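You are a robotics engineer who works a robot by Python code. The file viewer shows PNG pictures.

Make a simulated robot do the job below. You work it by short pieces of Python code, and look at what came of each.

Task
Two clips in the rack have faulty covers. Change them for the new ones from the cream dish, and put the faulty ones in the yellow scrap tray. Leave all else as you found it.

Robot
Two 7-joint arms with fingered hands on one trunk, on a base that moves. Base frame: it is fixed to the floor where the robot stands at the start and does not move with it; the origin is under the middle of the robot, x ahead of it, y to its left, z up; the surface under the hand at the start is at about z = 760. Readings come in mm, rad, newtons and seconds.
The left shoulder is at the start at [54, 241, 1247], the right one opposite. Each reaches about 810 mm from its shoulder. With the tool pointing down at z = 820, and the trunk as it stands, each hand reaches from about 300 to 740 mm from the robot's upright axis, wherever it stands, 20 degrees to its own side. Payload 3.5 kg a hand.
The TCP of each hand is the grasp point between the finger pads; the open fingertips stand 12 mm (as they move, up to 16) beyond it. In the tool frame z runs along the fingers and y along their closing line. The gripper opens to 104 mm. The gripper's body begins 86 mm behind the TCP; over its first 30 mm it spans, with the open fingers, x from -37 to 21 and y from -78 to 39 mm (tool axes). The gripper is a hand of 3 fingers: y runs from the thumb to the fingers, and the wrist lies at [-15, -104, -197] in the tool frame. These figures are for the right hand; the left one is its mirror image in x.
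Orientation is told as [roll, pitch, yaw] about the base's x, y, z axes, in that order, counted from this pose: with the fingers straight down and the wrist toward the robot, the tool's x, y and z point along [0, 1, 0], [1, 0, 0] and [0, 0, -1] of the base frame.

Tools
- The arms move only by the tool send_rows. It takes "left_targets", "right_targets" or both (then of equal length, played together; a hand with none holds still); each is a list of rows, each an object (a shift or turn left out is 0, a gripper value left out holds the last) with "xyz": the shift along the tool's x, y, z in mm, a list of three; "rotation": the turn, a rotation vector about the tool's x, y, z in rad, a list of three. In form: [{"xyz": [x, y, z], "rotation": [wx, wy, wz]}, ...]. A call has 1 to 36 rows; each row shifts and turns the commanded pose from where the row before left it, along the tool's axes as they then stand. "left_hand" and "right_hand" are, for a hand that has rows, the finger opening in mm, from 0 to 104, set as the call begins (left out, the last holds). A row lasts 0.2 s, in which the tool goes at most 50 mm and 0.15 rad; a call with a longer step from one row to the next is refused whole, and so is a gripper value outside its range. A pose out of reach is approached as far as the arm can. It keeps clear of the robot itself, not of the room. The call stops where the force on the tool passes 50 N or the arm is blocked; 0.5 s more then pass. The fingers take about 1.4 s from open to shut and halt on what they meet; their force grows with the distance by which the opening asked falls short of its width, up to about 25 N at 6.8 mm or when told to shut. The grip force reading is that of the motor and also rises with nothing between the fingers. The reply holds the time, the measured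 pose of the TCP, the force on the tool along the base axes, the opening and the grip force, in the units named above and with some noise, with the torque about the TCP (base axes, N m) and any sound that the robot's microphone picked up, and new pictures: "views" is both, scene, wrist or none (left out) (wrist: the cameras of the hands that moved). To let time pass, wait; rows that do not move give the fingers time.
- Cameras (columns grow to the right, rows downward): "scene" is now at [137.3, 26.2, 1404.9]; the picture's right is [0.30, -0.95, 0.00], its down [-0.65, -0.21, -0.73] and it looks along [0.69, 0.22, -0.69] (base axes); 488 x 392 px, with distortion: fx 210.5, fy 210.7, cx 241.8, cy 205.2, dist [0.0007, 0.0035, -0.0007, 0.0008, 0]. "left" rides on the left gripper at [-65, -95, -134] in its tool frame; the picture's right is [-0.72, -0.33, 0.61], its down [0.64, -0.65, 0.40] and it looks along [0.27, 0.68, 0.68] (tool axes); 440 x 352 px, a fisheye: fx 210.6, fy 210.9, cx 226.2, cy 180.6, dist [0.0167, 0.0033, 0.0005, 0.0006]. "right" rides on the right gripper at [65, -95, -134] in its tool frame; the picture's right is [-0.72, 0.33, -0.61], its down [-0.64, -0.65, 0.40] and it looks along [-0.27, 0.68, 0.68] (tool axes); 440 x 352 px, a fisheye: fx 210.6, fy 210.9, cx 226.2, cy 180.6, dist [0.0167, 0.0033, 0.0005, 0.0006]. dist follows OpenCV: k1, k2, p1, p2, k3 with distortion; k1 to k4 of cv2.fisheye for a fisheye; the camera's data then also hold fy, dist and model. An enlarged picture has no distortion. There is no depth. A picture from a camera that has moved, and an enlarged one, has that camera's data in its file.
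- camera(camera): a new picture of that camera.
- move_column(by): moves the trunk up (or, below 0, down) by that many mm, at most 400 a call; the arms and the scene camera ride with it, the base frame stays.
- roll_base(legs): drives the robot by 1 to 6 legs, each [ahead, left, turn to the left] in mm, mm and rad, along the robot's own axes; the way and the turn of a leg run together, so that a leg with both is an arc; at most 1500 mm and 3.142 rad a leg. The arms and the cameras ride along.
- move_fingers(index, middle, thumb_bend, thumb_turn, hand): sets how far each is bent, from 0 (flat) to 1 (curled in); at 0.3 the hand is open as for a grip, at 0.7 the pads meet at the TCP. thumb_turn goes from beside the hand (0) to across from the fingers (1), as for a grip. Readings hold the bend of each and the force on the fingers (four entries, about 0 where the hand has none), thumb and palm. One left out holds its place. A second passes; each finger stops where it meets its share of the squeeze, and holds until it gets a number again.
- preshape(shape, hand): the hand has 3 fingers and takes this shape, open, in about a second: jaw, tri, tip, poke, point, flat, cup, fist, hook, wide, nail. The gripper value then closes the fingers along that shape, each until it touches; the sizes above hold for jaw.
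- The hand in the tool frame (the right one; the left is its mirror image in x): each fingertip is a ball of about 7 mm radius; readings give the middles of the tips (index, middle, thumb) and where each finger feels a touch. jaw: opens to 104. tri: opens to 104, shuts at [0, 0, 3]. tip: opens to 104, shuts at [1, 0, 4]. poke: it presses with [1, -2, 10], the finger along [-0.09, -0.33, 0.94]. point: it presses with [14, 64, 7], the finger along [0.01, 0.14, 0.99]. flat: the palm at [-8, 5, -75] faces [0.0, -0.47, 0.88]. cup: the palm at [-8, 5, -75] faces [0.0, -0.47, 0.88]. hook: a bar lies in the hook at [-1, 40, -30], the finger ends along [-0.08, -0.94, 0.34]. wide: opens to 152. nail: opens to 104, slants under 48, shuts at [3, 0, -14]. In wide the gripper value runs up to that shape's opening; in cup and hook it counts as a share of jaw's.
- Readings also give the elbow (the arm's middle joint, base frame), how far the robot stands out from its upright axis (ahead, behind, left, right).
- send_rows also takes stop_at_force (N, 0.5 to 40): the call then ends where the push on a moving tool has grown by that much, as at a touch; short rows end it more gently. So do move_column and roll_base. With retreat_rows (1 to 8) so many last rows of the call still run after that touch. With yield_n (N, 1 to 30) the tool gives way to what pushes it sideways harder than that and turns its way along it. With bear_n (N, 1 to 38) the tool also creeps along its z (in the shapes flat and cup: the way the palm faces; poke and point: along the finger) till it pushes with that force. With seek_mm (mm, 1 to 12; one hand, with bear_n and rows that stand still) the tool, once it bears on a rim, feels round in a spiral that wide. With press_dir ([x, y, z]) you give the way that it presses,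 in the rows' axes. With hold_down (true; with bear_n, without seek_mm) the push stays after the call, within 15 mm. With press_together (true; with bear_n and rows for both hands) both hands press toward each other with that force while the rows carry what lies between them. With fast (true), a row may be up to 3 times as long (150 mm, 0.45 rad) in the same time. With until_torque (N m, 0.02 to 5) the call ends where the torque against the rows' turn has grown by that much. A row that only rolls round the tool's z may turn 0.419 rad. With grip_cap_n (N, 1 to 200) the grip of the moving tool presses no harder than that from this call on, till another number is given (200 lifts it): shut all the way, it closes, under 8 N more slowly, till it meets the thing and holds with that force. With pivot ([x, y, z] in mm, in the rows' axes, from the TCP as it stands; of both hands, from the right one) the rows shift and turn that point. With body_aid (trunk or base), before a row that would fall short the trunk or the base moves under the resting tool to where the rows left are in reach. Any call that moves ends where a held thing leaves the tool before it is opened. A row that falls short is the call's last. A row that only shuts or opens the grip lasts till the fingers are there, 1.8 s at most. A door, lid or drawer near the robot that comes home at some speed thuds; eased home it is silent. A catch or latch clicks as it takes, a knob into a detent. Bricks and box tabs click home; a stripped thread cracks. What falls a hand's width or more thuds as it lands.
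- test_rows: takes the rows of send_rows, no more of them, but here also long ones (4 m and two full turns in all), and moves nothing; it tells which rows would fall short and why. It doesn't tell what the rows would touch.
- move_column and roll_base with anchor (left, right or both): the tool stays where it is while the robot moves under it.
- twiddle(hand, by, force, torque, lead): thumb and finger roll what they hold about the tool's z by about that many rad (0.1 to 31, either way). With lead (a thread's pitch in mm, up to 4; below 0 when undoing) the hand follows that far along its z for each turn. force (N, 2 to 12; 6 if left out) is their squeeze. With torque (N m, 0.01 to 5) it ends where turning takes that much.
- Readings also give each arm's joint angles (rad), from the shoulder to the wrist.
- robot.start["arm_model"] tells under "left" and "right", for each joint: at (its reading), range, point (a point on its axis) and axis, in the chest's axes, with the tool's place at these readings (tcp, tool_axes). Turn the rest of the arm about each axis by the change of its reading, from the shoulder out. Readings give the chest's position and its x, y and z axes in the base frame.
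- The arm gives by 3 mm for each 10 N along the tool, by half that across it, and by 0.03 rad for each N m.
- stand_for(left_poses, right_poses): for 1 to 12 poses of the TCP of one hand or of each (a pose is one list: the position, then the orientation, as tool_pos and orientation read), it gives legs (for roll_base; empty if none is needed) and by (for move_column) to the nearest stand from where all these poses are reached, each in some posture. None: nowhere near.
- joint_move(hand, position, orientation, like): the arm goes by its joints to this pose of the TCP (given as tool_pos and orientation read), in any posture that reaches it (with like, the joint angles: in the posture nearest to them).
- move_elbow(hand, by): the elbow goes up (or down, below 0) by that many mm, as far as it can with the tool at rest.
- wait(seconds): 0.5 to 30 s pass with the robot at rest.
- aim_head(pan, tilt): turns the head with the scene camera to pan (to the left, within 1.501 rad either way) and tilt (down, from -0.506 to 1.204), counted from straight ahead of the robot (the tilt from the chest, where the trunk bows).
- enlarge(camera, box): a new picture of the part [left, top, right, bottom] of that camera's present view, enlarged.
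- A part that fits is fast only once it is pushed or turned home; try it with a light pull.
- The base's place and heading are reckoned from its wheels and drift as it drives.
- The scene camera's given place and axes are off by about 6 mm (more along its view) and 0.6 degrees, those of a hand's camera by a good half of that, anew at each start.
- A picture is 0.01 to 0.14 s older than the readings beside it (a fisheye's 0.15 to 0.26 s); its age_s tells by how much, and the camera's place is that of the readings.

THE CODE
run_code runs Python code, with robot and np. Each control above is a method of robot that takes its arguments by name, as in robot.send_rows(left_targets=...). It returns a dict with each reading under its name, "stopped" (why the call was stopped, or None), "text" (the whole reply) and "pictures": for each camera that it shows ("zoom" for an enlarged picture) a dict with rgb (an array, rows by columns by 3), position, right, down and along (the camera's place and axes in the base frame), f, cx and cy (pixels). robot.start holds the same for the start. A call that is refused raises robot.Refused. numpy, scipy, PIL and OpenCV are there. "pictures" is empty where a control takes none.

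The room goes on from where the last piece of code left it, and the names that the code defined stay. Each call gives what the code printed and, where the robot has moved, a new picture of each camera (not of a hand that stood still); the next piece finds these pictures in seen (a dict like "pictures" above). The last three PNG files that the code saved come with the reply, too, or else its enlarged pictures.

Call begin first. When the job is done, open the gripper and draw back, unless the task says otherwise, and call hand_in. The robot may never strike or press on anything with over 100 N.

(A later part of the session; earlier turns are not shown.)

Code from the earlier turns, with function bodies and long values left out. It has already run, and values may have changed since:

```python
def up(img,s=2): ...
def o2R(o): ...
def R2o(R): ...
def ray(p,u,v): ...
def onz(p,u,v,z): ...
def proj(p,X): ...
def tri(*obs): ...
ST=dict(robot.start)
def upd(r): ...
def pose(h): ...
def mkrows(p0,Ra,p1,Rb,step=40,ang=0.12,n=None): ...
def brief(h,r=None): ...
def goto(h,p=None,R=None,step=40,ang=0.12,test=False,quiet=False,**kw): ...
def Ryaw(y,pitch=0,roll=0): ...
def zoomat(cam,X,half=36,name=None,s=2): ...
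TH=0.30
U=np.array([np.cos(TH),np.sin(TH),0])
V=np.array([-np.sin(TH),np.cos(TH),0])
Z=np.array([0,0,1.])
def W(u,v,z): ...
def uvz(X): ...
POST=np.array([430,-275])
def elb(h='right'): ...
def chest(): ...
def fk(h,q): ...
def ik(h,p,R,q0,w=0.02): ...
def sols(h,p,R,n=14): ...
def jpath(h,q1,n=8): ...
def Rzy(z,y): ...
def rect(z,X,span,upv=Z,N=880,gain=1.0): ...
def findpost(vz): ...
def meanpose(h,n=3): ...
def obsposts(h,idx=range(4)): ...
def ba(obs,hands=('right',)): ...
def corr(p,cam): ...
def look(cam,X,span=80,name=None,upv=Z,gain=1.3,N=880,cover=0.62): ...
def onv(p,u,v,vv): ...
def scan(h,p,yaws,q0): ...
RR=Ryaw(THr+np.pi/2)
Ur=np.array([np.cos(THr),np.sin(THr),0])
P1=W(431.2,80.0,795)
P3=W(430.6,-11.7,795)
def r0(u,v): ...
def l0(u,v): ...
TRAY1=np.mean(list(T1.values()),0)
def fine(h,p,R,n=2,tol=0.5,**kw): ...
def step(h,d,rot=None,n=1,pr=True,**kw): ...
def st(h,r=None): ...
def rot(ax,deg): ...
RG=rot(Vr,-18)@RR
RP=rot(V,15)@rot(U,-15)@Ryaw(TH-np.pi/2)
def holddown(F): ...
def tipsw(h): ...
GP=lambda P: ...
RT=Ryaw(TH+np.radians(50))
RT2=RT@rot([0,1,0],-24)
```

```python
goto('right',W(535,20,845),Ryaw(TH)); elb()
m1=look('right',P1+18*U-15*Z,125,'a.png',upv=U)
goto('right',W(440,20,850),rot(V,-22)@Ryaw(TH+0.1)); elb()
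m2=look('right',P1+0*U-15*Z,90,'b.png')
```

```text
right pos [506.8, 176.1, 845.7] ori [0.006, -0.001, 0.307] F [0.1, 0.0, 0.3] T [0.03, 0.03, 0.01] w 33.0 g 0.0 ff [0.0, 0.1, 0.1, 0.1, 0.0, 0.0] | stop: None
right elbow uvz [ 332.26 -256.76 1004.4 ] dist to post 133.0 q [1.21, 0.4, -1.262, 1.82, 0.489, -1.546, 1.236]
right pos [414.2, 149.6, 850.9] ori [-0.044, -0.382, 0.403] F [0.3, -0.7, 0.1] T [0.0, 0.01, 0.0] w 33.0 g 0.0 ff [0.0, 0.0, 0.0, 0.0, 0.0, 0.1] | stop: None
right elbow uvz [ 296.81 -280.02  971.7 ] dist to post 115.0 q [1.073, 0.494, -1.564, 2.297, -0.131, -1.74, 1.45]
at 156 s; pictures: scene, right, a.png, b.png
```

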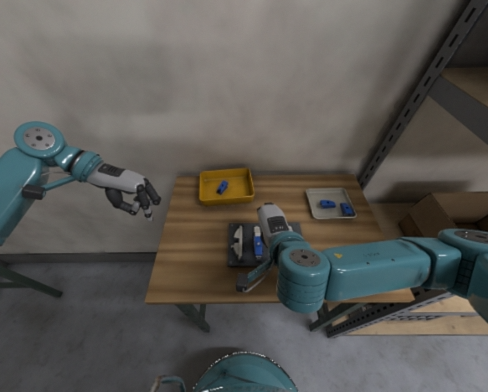

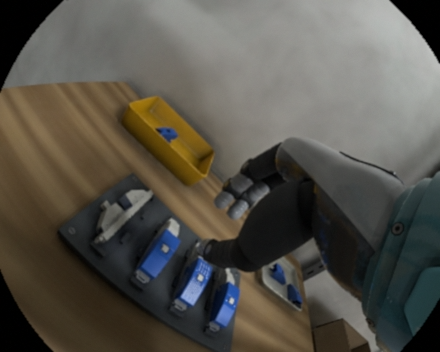

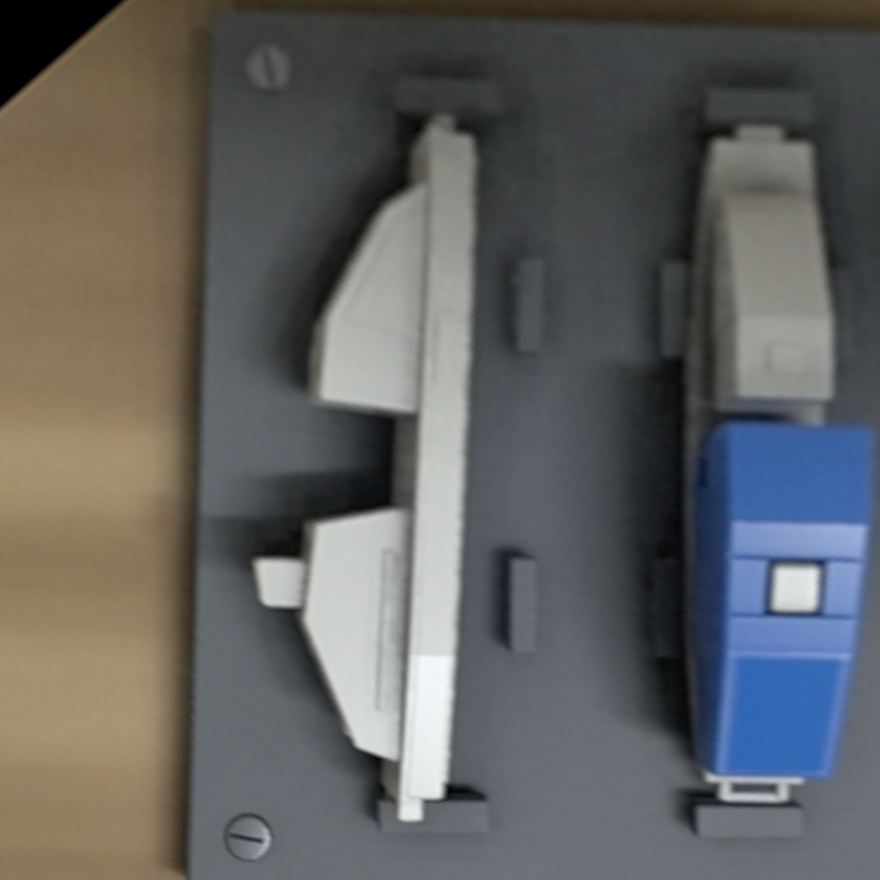

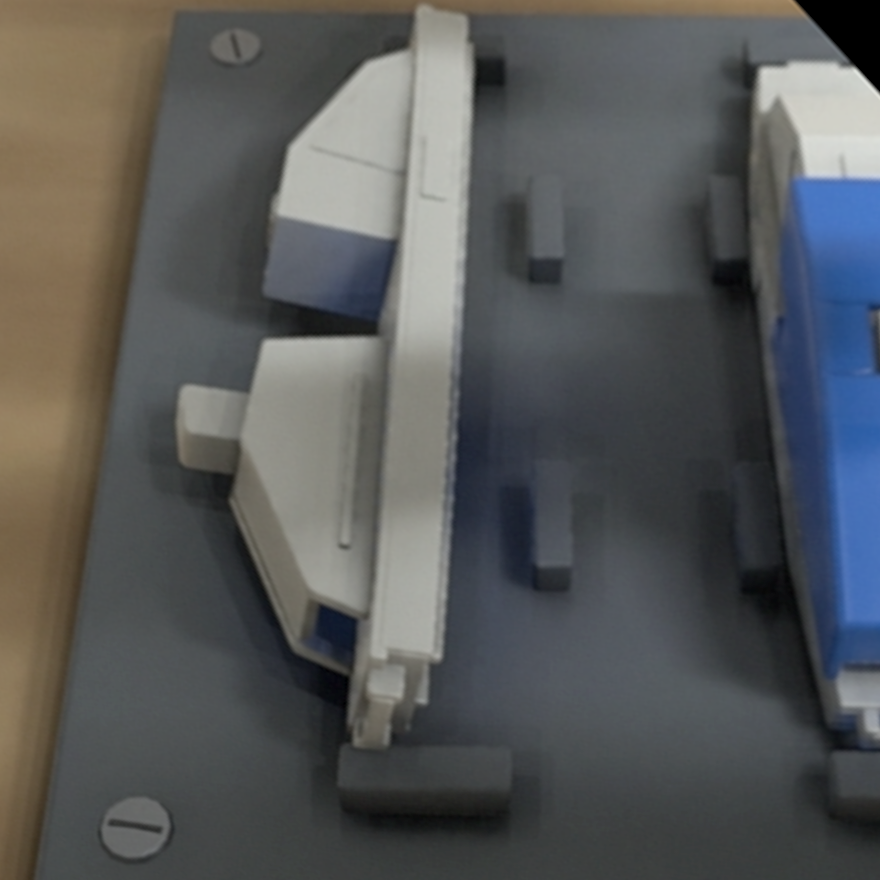

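```python
def tuck():
    e=np.array(ST['right_elbow'])
    if np.linalg.norm(e[:2]-POST)<175:
        upd(robot.move_elbow(hand='right',by=-110)); elb()
tuck()
for n,(p1,p2) in dict(rear_bottom_up=((445,797),(442,660)),rear_top_up=((408,797),(388,655)),post_front_up=((255,560),(183,385)),nose_rear_up=((320,403),(277,217)),wedge_front_up=((313,522),(262,339)),front_bottom_up=((474,136),(467,15)),rblock_near=((535,650),(570,563)),rblock_far=((541,259),(560,176)),screw=((248,837),(135,828))).items():
    X,e=tri((m1,*p1),(m2,*p2)); print(n,uvz(X),e)
for uv in [(465,450),(458,600),(415,450),(413,600)]: print(uvz(onz(m1,*uv,790)))
```

```text
right elbow uvz [ 172.6 -228.1  864.2] dist to post 225.0 q [0.438, 0.297, -0.965, 2.297, -0.426, -1.557, 0.813]
rear_bottom_up [400.08  79.47 785.78] [0.09, 0.09]
rear_top_up [400.22  84.43 786.32] [0.0, 0.0]
post_front_up [432.42 105.52 786.78] [0.19, 0.19]
nose_rear_up [453.68  96.85 789.78] [0.48, 0.48]
wedge_front_up [437.6   97.7  788.05] [0.33, 0.33]
front_bottom_up [490.78  76.28 787.61] [0.87, 0.87]
rblock_near [418.95  66.48 775.45] [0.38, 0.38]
rblock_far [475.75  65.59 775.8 ] [0.51, 0.51]
screw [391.33 107.97 770.72] [0.14, 0.14]
[447.36  76.78 790.  ]
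[427.17  77.74 790.  ]
[447.35  83.53 790.  ]
[427.18  83.79 790.  ]
at 157 s; pictures: scene
```

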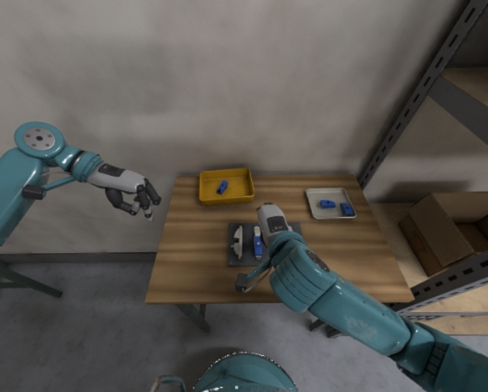

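```python
goto('right',W(440,-55,860),rot(V,-15)@Ryaw(TH+0.35),quiet=True); elb(); tuck()
RP2=rot(V,5)@rot(U,-15)@Ryaw(TH-np.pi/2)
TIPL=np.array(ST['left_fingertips'][0]);print(TIPL)
C=W(445.5,78,797.4)
goto('left',C+50*Z-RP2@TIPL,RP2,quiet=True)
fine('left',C+8*Z-RP2@TIPL,RP2); print(tipsw('left'))
s=look('scene',C,90,'a.png'); r_=look('right',C-8*Z,90,'b.png'); l=look('left',C,90,'c.png')
```

```text
right elbow uvz [ 173.55 -325.53  906.1 ] dist to post 169.0 q [0.471, 0.635, -0.717, 2.431, 0.14, -1.421, 0.618]
right elbow uvz [  99.49 -173.45  844.1 ] dist to post 316.0 q [0.147, 0.066, -0.284, 2.428, 0.028, -1.48, -0.068]
[-2.6 -0.8  2.6]
left err uvz [ 1.39  0.71 -0.68] rot mrad [-5.26  1.47  7.01]
[array([446.89,  78.68, 804.72]), array([461.65,  94.57, 849.96]), array([447.63,  92.47, 846.87])]
at 163 s; pictures: scene, right, left, a.png, b.png, c.png
```

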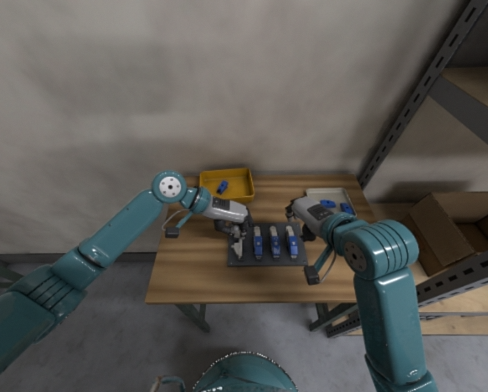

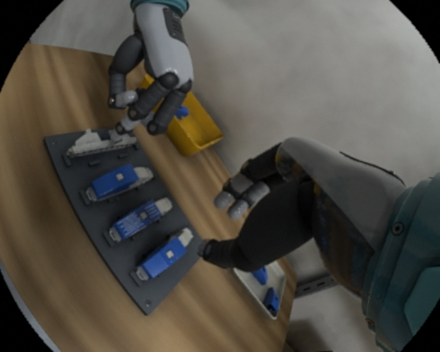

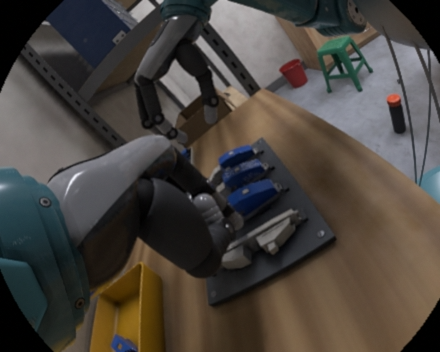

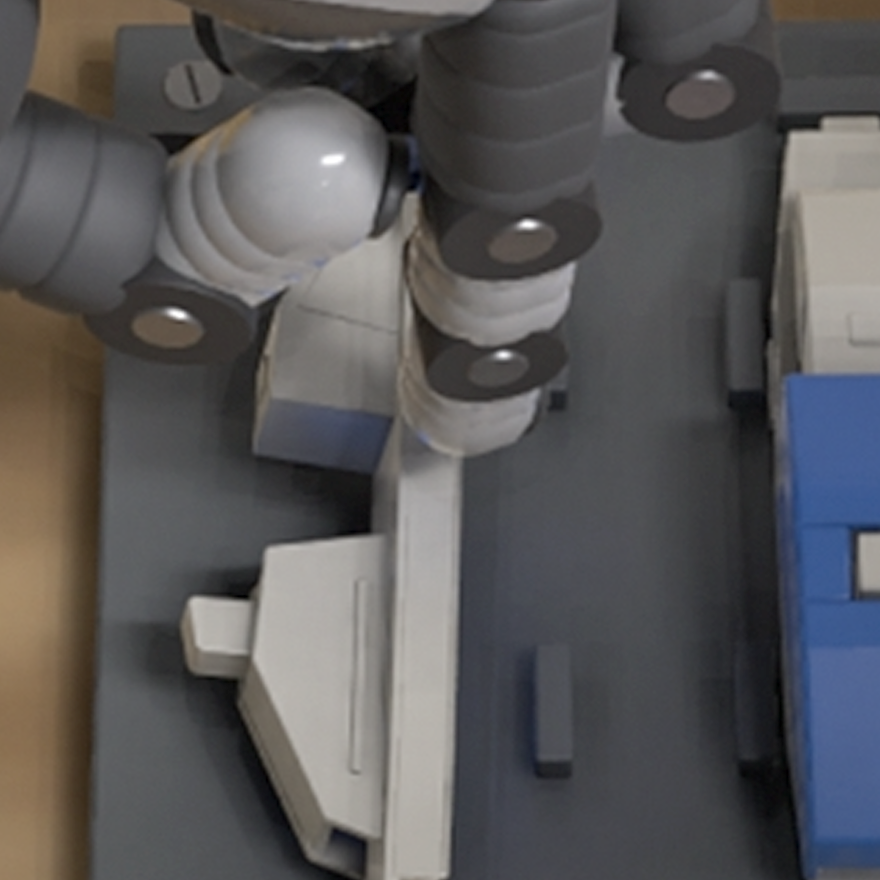

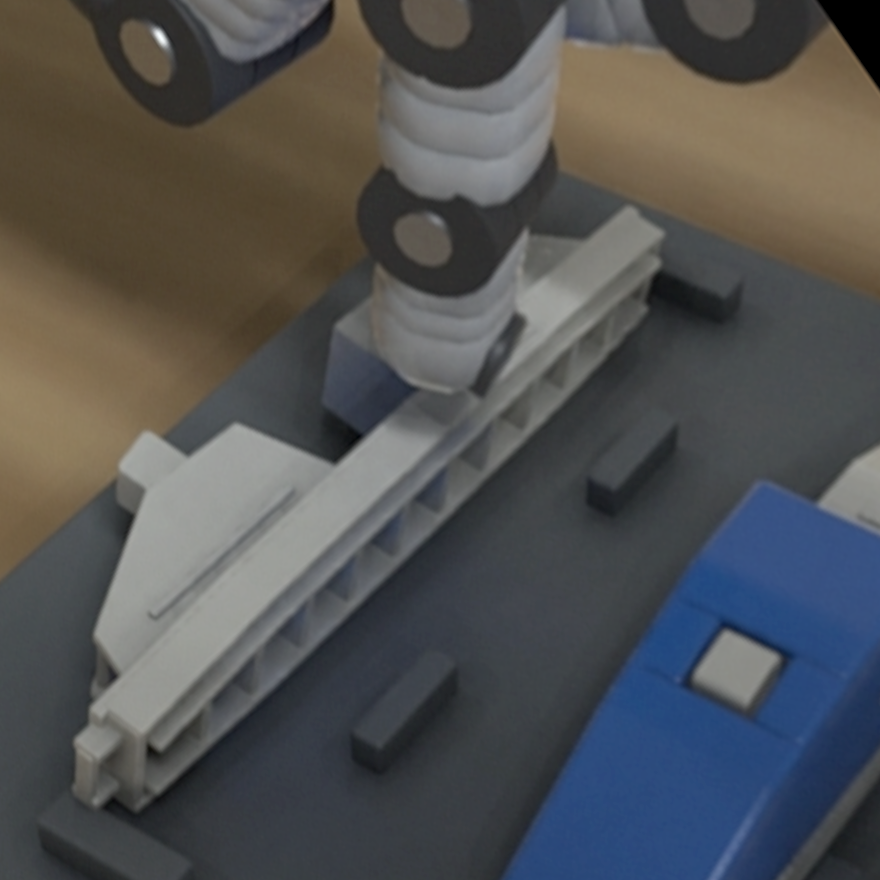

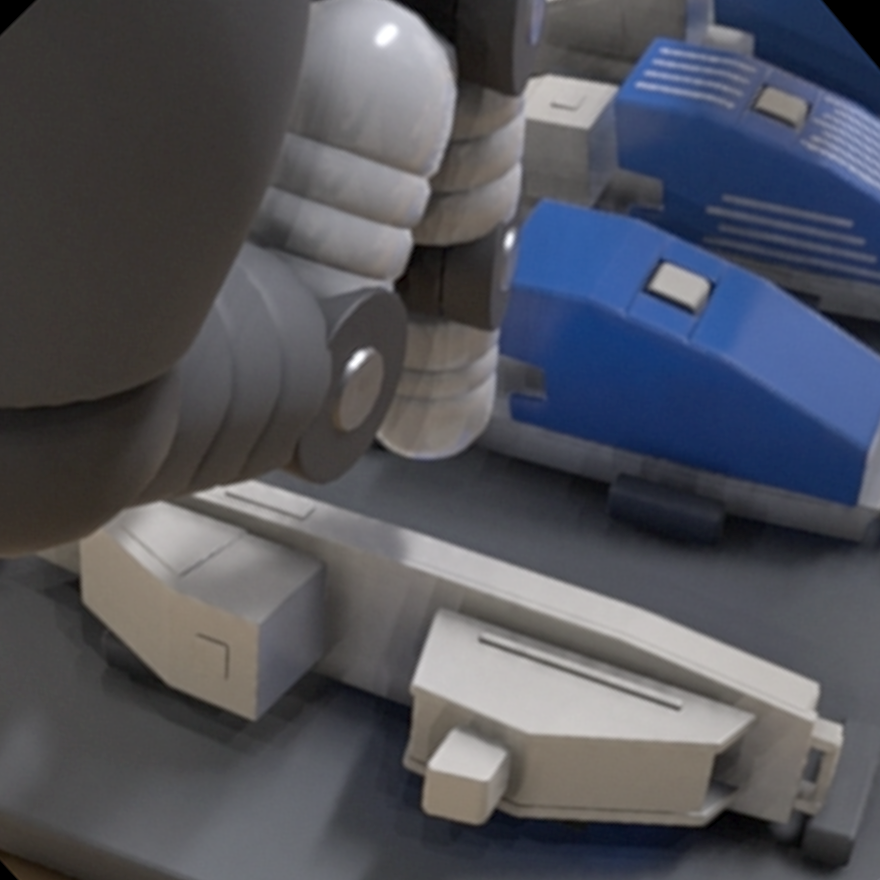

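```python
step('left',2.8*V-4*Z,n=2)
s=look('scene',C,90,'a.png')
r=step('left',-5*Z,n=8,stop_at_force=1.5); print(tipsw('left'))
_,R=pose('left')
rows=[{}]*2+[dict(xyz=[float(v) for v in R.T@(-1.0*V)])]*14
r=upd(robot.send_rows(left_targets=rows,bear_n=2,press_dir=[float(v) for v in R.T@(-Z)])); st('left',r); print(tipsw('left'))
s=look('scene',C,90,'b.png'); r_=look('right',C-8*Z,110,'c.png')
```

```text
left uvz [450.31  80.52 804.  ] rpy [-0.092, -0.266, -1.54] Fuvz [ 0.94  0.34 -0.2 ] T [-0.05  0.04 -0.01] w 0.0 g 0.1 ff [0.0, 0.0, 0.0, 0.0, 0.0, 0.0] stop None
left uvz [449.46  81.83 799.9 ] rpy [-0.092, -0.264, -1.54] Fuvz [ 0.82 -0.05 -0.3 ] T [-0.   -0.01  0.01] w 0.0 g 0.1 ff [0.0, 0.1, 0.0, 0.0, 0.2, 0.0] stop None
[array([446.63,  81.9 , 797.42]), array([461.39,  97.71, 842.69]), array([447.38,  95.61, 839.59])]
left uvz [449.14  68.63 789.2 ] rpy [-0.092, -0.266, -1.54] Fuvz [ 0.1  -0.35  0.  ] T [-0.02  0.01 -0.04] w 0.0 g 0.1 ff [0.1, 0.0, 0.0, 0.0, 0.1, 0.0] stop None
[array([446.31,  68.7 , 786.72]), array([461.08,  84.6 , 831.96]), array([447.06,  82.49, 828.87])]
at 169 s; pictures: scene, left, a.png, b.png, c.png
```

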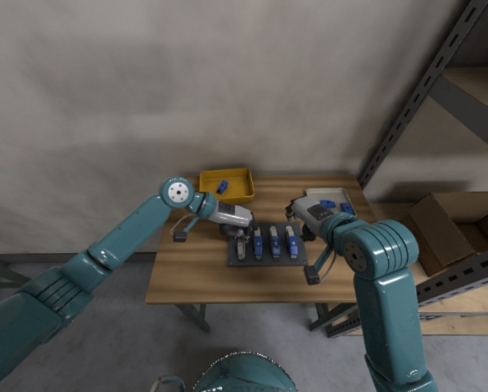

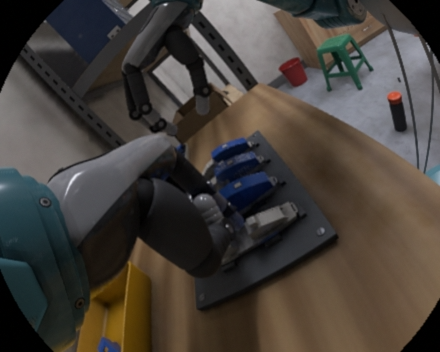

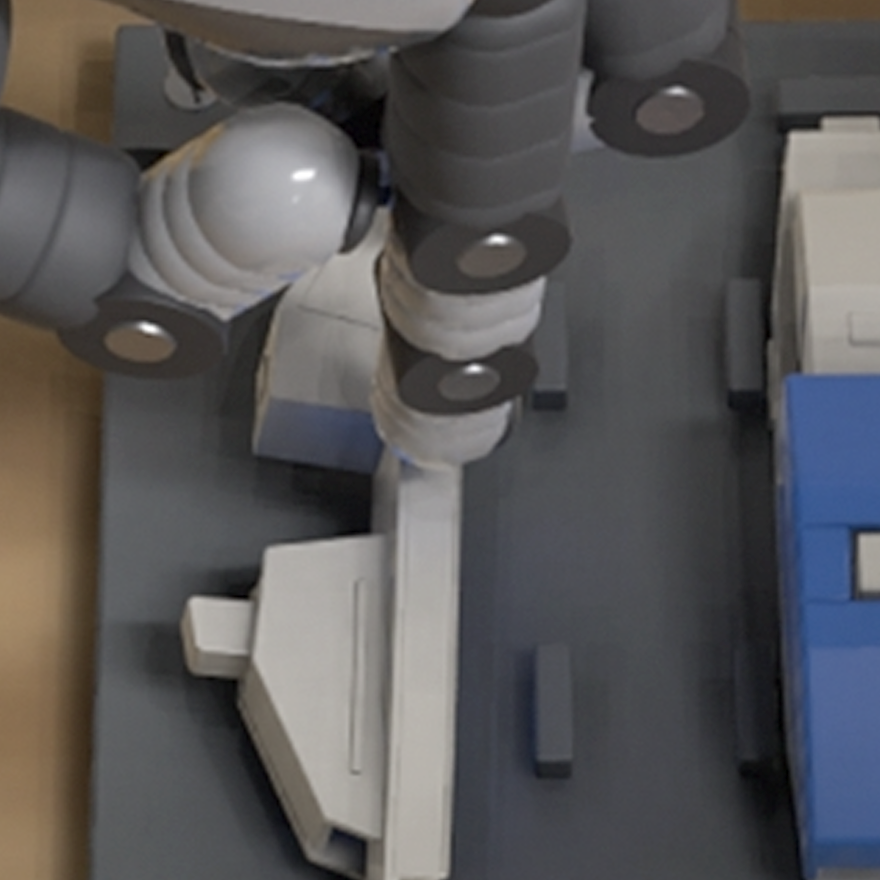

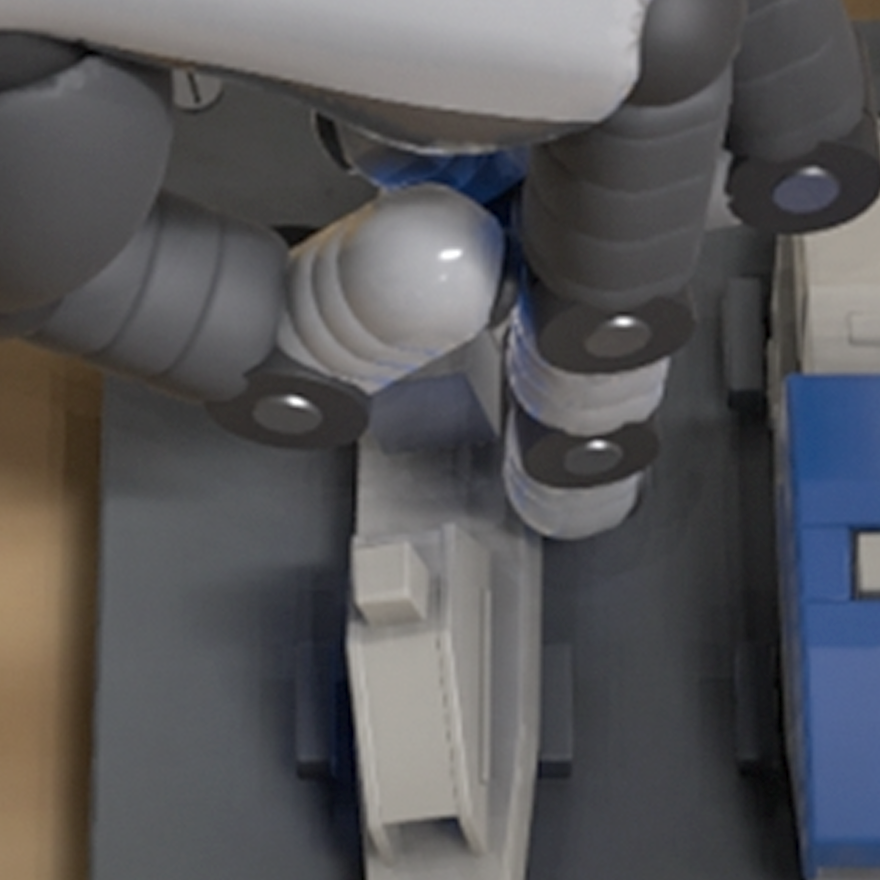

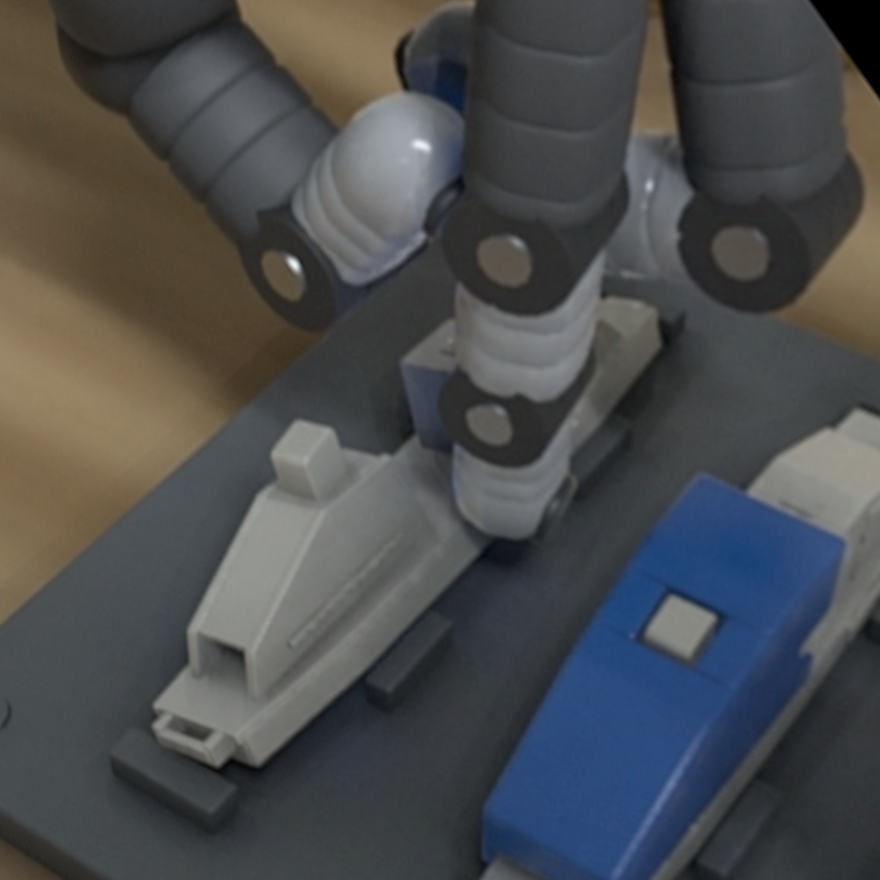

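```python
r=step('left',2.5*V-1.5*Z,n=6,stop_at_force=2.5); print(tipsw('left'))
s=look('scene',C,90,'a.png')
step('left',15*Z-3*V,n=3)
step('left',40*Z+45*V,n=3)
s=look('scene',P1+15*U-10*Z,130,'b.png'); r_=look('right',P1+15*U-10*Z,110,'c.png')
```

```text
left uvz [449.73  70.55 787.  ] rpy [-0.092, -0.264, -1.54] Fuvz [-0.97 -0.43 -1.3 ] T [ 0.01 -0.03  0.02] w 0.0 g 0.0 ff [0.0, 0.0, 0.0, 0.0, 0.0, 0.1] stop None
[array([446.9 ,  70.62, 784.52]), array([461.67,  86.42, 829.79]), array([447.65,  84.32, 826.69])]
left uvz [449.31  66.8  802.5 ] rpy [-0.09, -0.264, -1.54] Fuvz [ 0.37 -1.16  0.4 ] T [-0.01  0.    0.02] w 0.0 g 0.0 ff [0.0, 0.1, 0.1, 0.0, 0.0, 0.0] stop None
left uvz [449.47 113.02 842.  ] rpy [-0.089, -0.265, -1.542] Fuvz [ 0.98 -0.2   0.4 ] T [-0.03  0.04  0.03] w 0.0 g 0.2 ff [0.1, 0.0, 0.0, 0.0, 0.0, 0.0] stop None
at 172 s; pictures: scene, left, a.png, b.png, c.png
```

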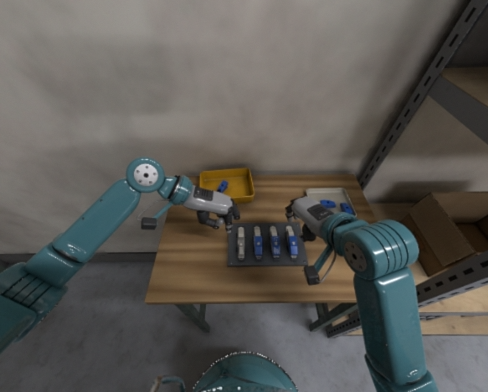

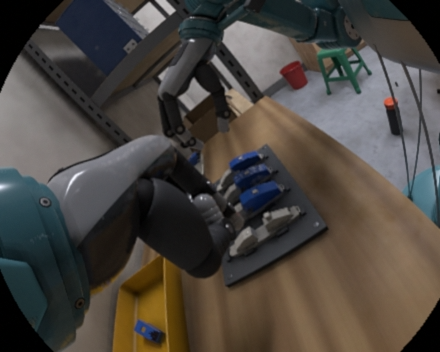

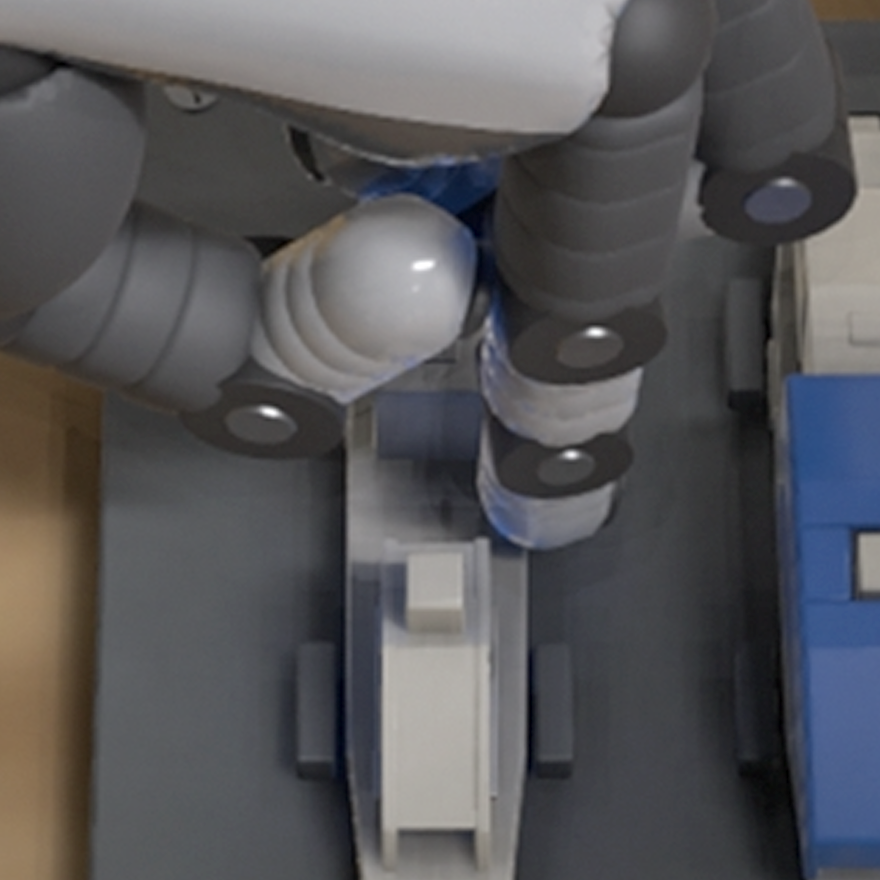

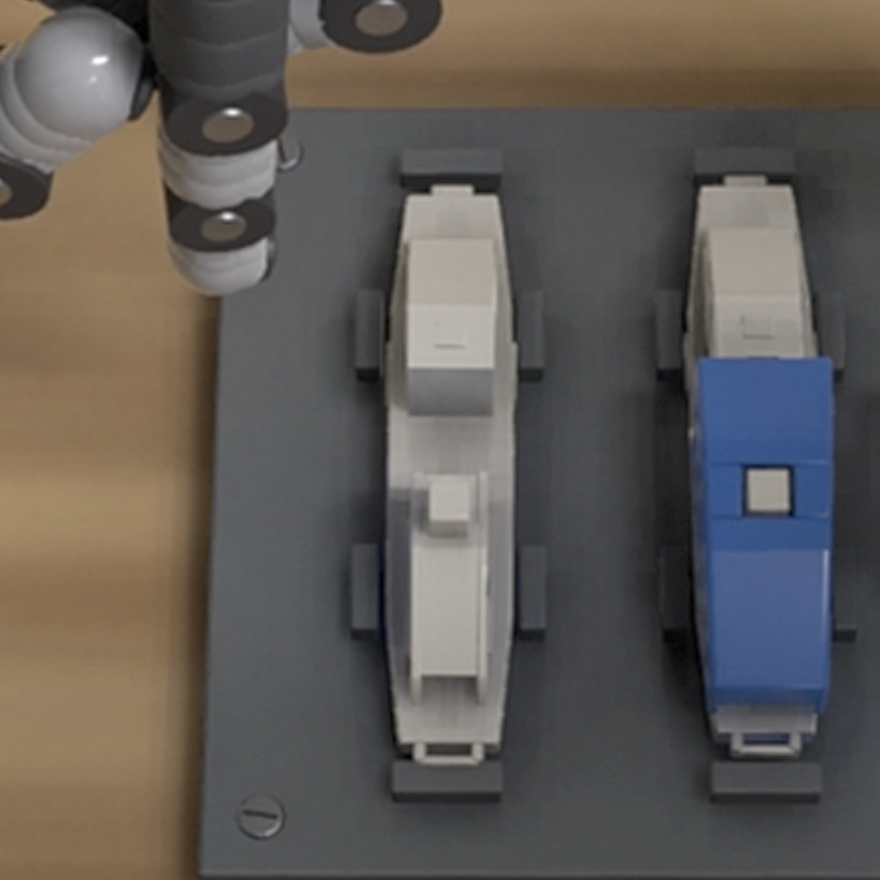

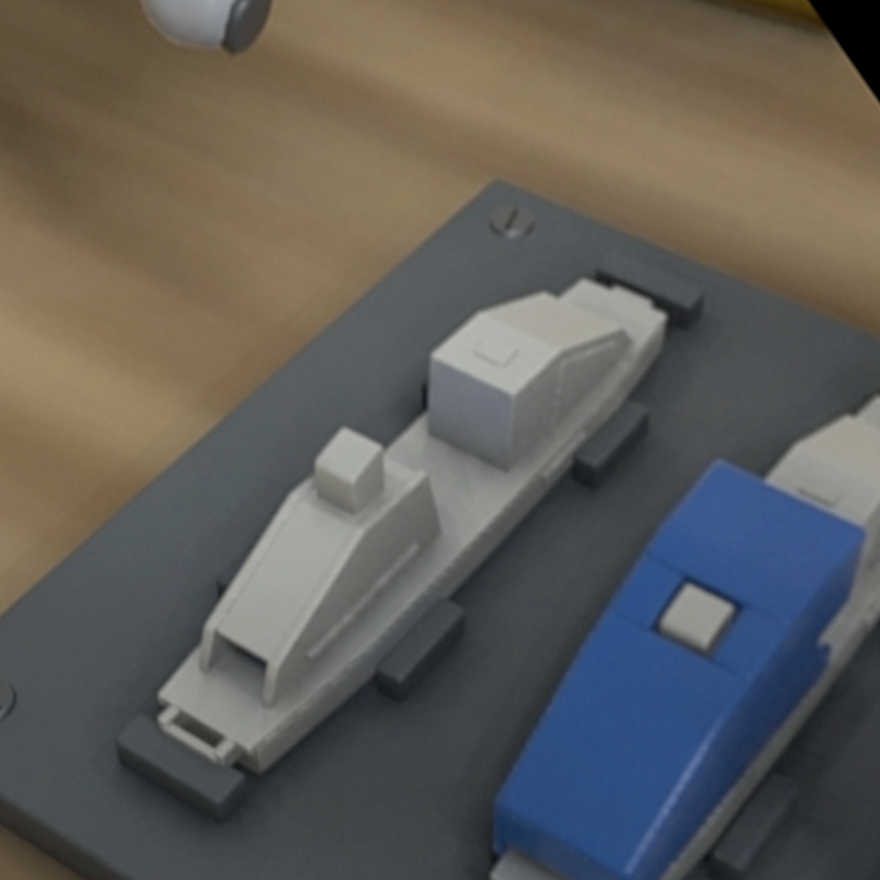

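```python
goto('left',W(450,260,900),RP,quiet=True)
sc=robot.camera(camera='scene')['pictures']['scene']['position']; print(uvz(sc))
pp=W(450,40,900)
dv=sc-pp;dv/=np.linalg.norm(dv);print(uvz(dv))
Rprof=rot(V,25)@RR
goto('right',pp,Rprof,test=True)
goto('right',pp,Rprof,right_hand=26); elb()
upd(robot.wait(seconds=0.6));print(ST['right_fingertips'])
p,R=pose('right')
s=look('scene',p+R@np.array([0,0,-15]),120,'a.png',upv=-R[:,2])
l=look('left',p+R@np.array([0,0,-15]),120,'b.png',upv=-R[:,2])
r_=look('right',p+R@np.array([0,15,-10]),100,'c.png',upv=-R[:,2])
```

```text
[ 169.36   77.83 1291.  ]
[-0.58  0.08  0.81]
every row is in reach
right fingertips at the last pose, as now bent (base frame): [[405.0, 191.0, 901.0], [419.0, 196.0, 893.0], [424.0, 148.0, 899.0]]
right pos [416.9, 172.0, 902.4] ori [0.439, 0.005, 1.861] F [0.4, -0.6, -0.6] T [-0.01, -0.03, -0.02] w 25.3 g 0.0 ff [0.0, 0.0, 0.1, 0.0, 0.1, 0.0] | stop: None
right elbow uvz [ 327.13 -209.74  978.  ] dist to post 180.0 q [1.077, 0.208, -0.665, 1.395, 1.47, -1.785, -0.499]
[[6.4, 19.7, 4.4], [-11.0, 20.1, 4.0], [-0.3, -20.5, 2.9]]
at 177 s; pictures: scene, right, left, a.png, b.png, c.png
```

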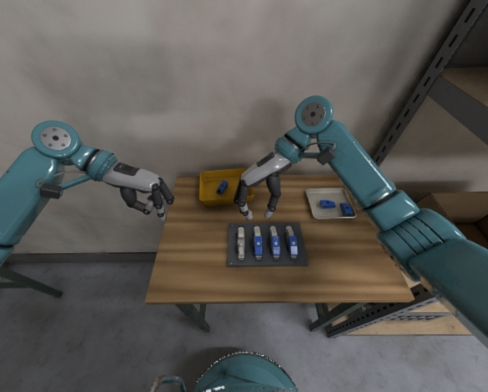

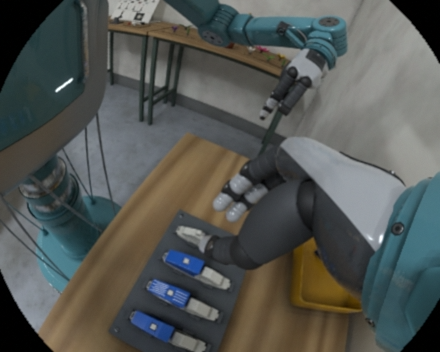

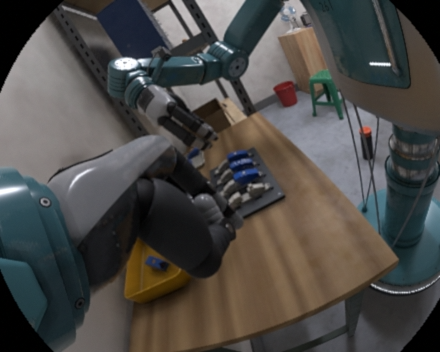

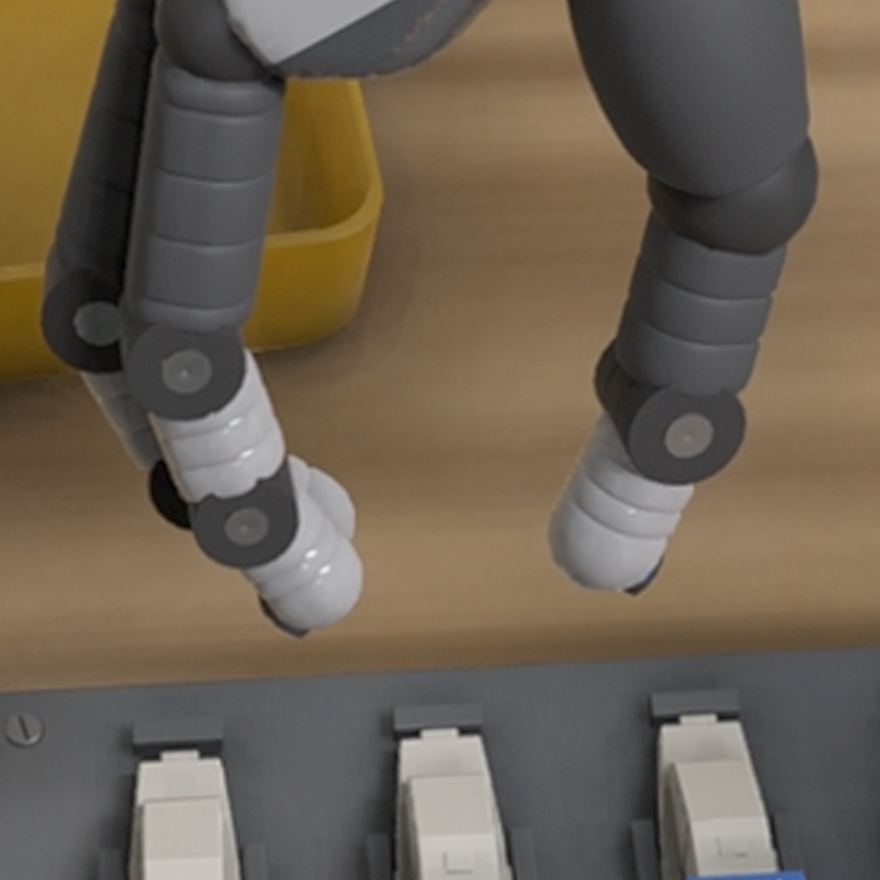

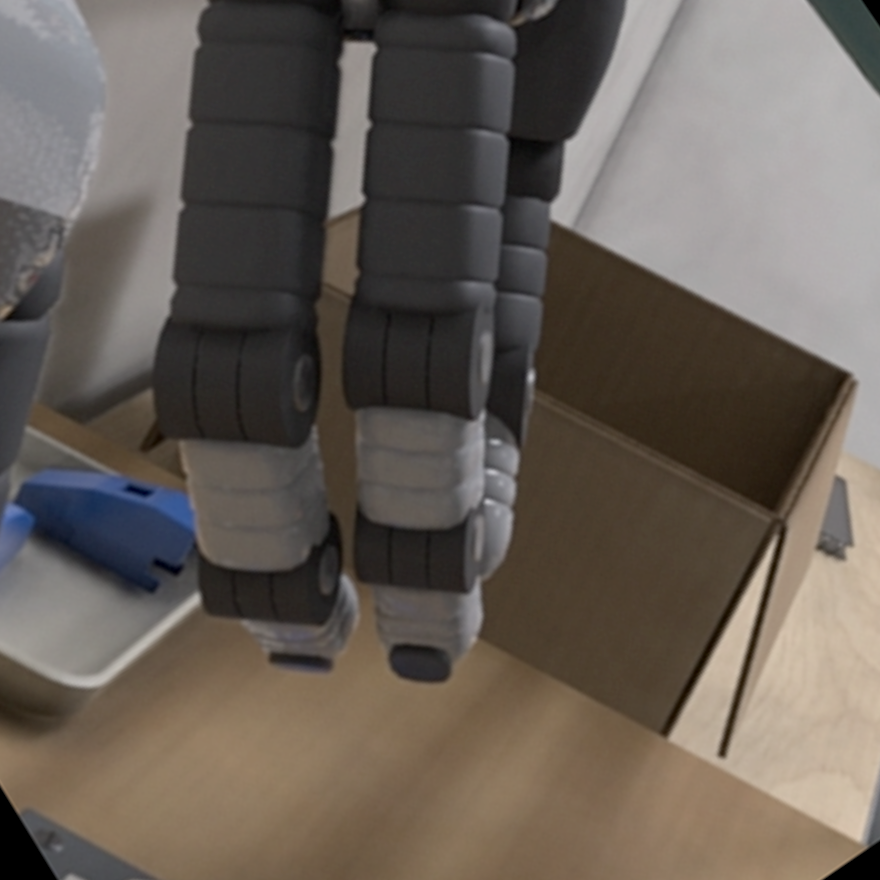

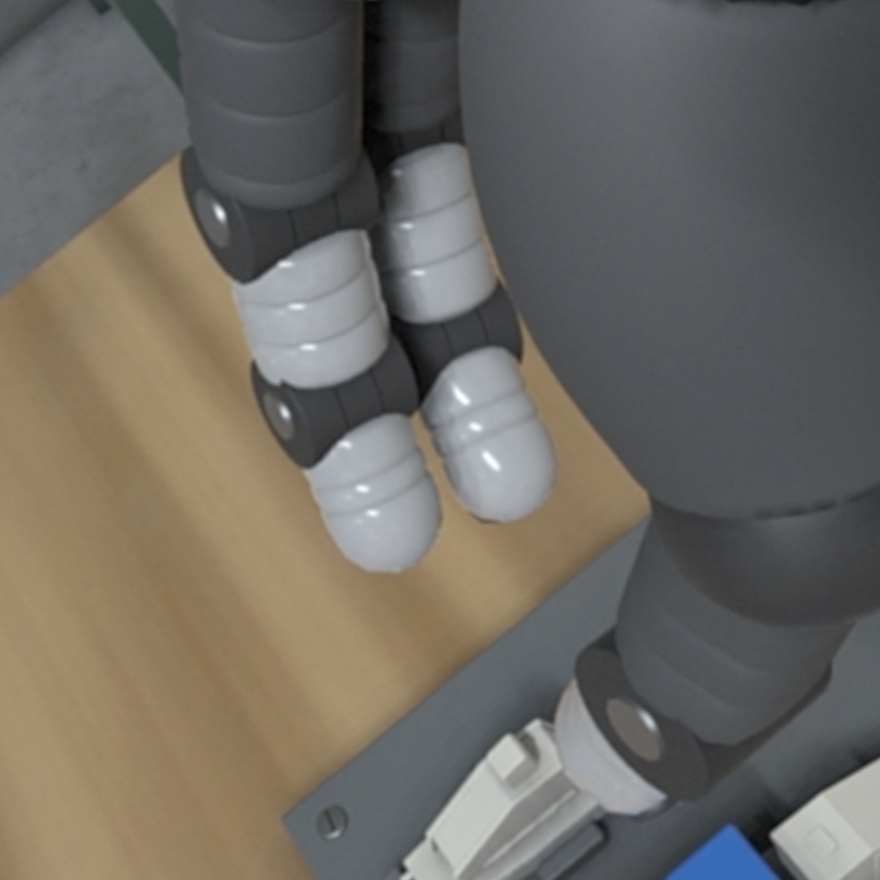

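```python
upd(robot.preshape(shape='tip',hand='right'))
step('right',[0,0,0],n=8,right_hand=25); print(ST['right_fingertips'],ST['right_bend'])
p,R=pose('right')
s=look('scene',p+R@np.array([0,0,-15]),120,'a.png',upv=-R[:,2])
l=look('left',p+R@np.array([0,0,-15]),120,'b.png',upv=-R[:,2])
r_=look('right',p+R@np.array([0,15,-10]),100,'c.png',upv=-R[:,2])
```

```text
right uvz [449.23  41.18 902.4 ] rpy [0.439, 0.005, 1.561] Fuvz [ 0.82 -0.05 -0.2 ] T [0.03 0.04 0.01] w 21.9 g 0.0 ff [0.1, 0.0, 0.0, 0.0, 0.1, 0.1] stop None
[[-0.5, 18.8, 3.7], [-8.9, -4.1, -47.2], [-0.1, -20.0, 3.7]] [0.6, 0.93, 0.62, 1.0]
at 181 s; pictures: scene, right, a.png, b.png, c.png
```

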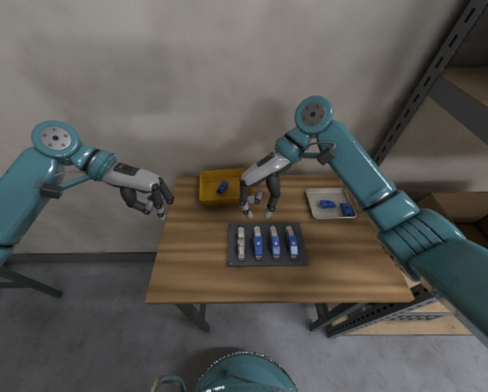

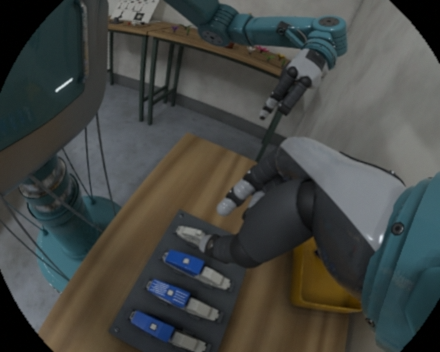

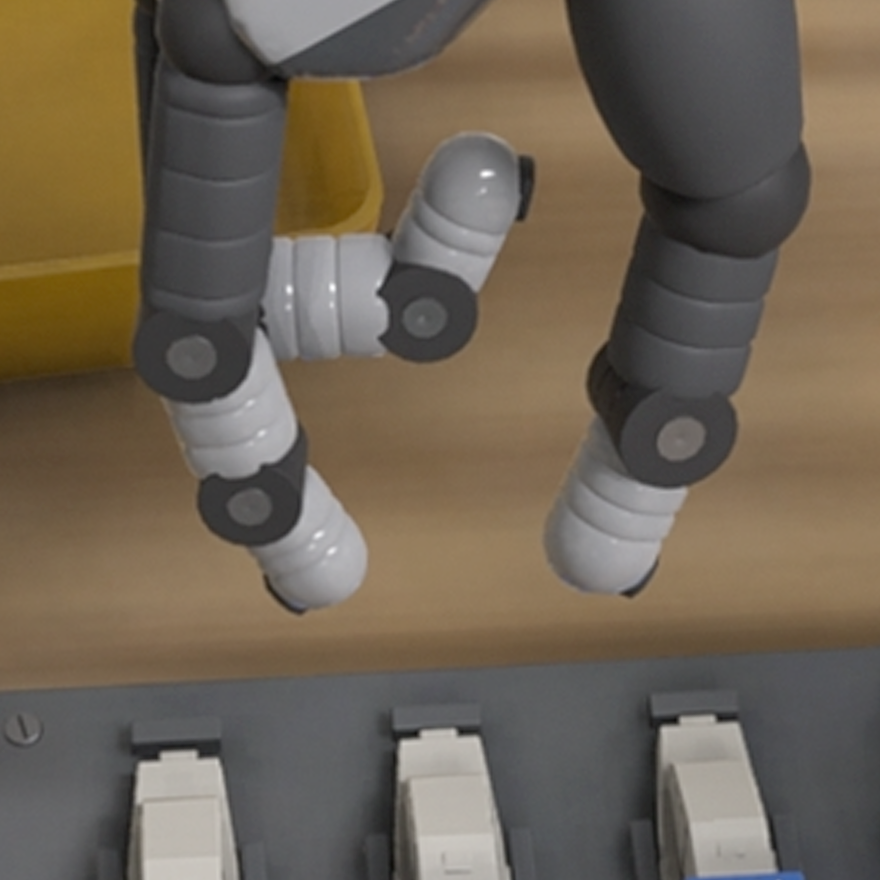

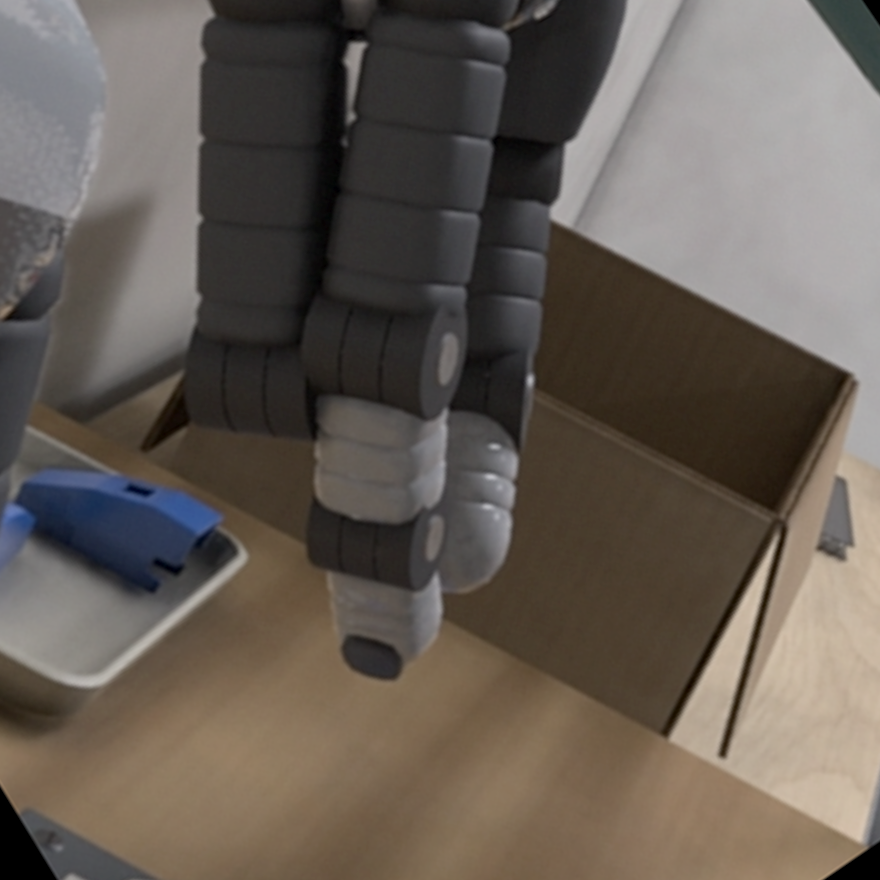

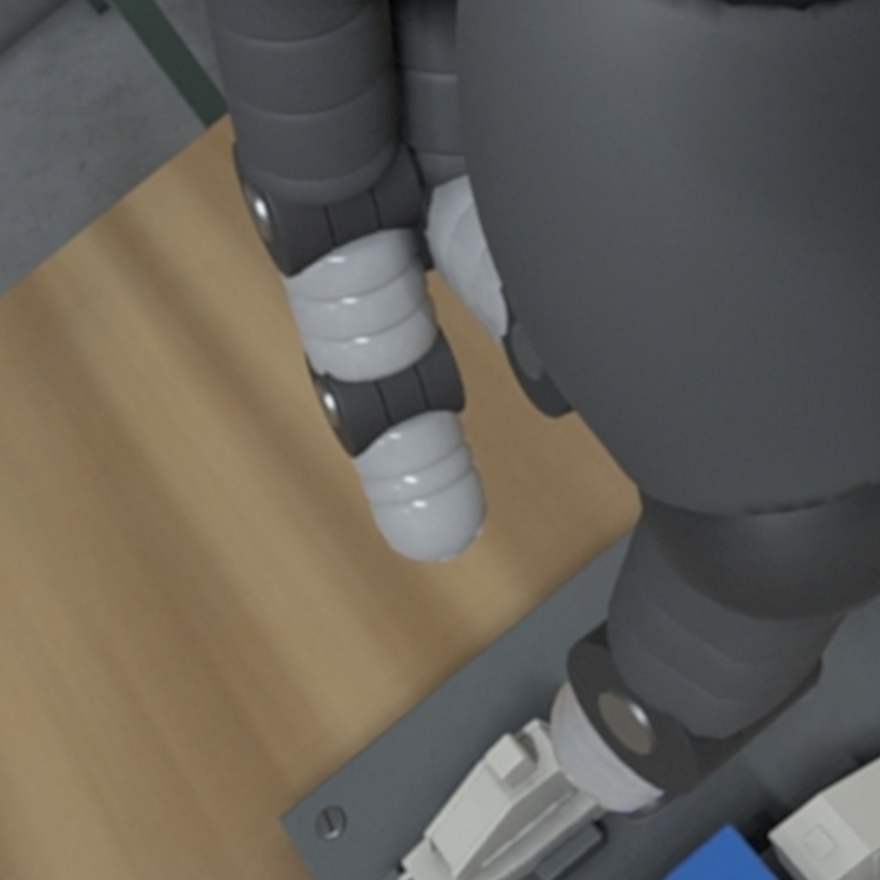

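```python
goto('right',P3+50*Z-35*V-45*U,RG,quiet=True); elb(); tuck()
upd(robot.preshape(shape='poke',hand='left'))
TIPL=np.array(ST['left_fingertips'][0]);print(TIPL)
N3=P3+33.0*Ur+0.7*Z
goto('left',N3+50*Z-RP@TIPL,RP,quiet=True); elb('left')
fine('left',N3+6*Z-RP@TIPL-1.0*V,RP); print(tipsw('left'))
s=look('scene',N3,90,'a.png'); r_=look('right',N3-5*Z,90,'b.png'); l=look('left',N3-10*U,90,'c.png')
```

```text
right elbow uvz [ 173.41 -353.74  930.8 ] dist to post 160.0 q [0.501, 0.74, -0.571, 2.332, 1.031, -1.312, -0.675]
right elbow uvz [ 137.26 -235.06  859.3 ] dist to post 247.0 q [0.286, 0.253, -0.185, 2.33, 0.85, -1.77, -1.0]
[-2.6 -0.8  2.6]
left elbow uvz [319.61 326.32 956.1 ] dist to post 716.0 q [1.004, 0.089, -0.829, 1.288, 1.412, -1.283, -0.67]
left err uvz [-0.32 -0.61 -0.55] rot mrad [-3.2  -1.78  4.96]
[array([463.28, -13.59, 801.14]), array([485.59,   2.21, 843.21]), array([471.24,   0.15, 842.55])]
at 189 s; pictures: scene, right, left, a.png, b.png, c.png
```

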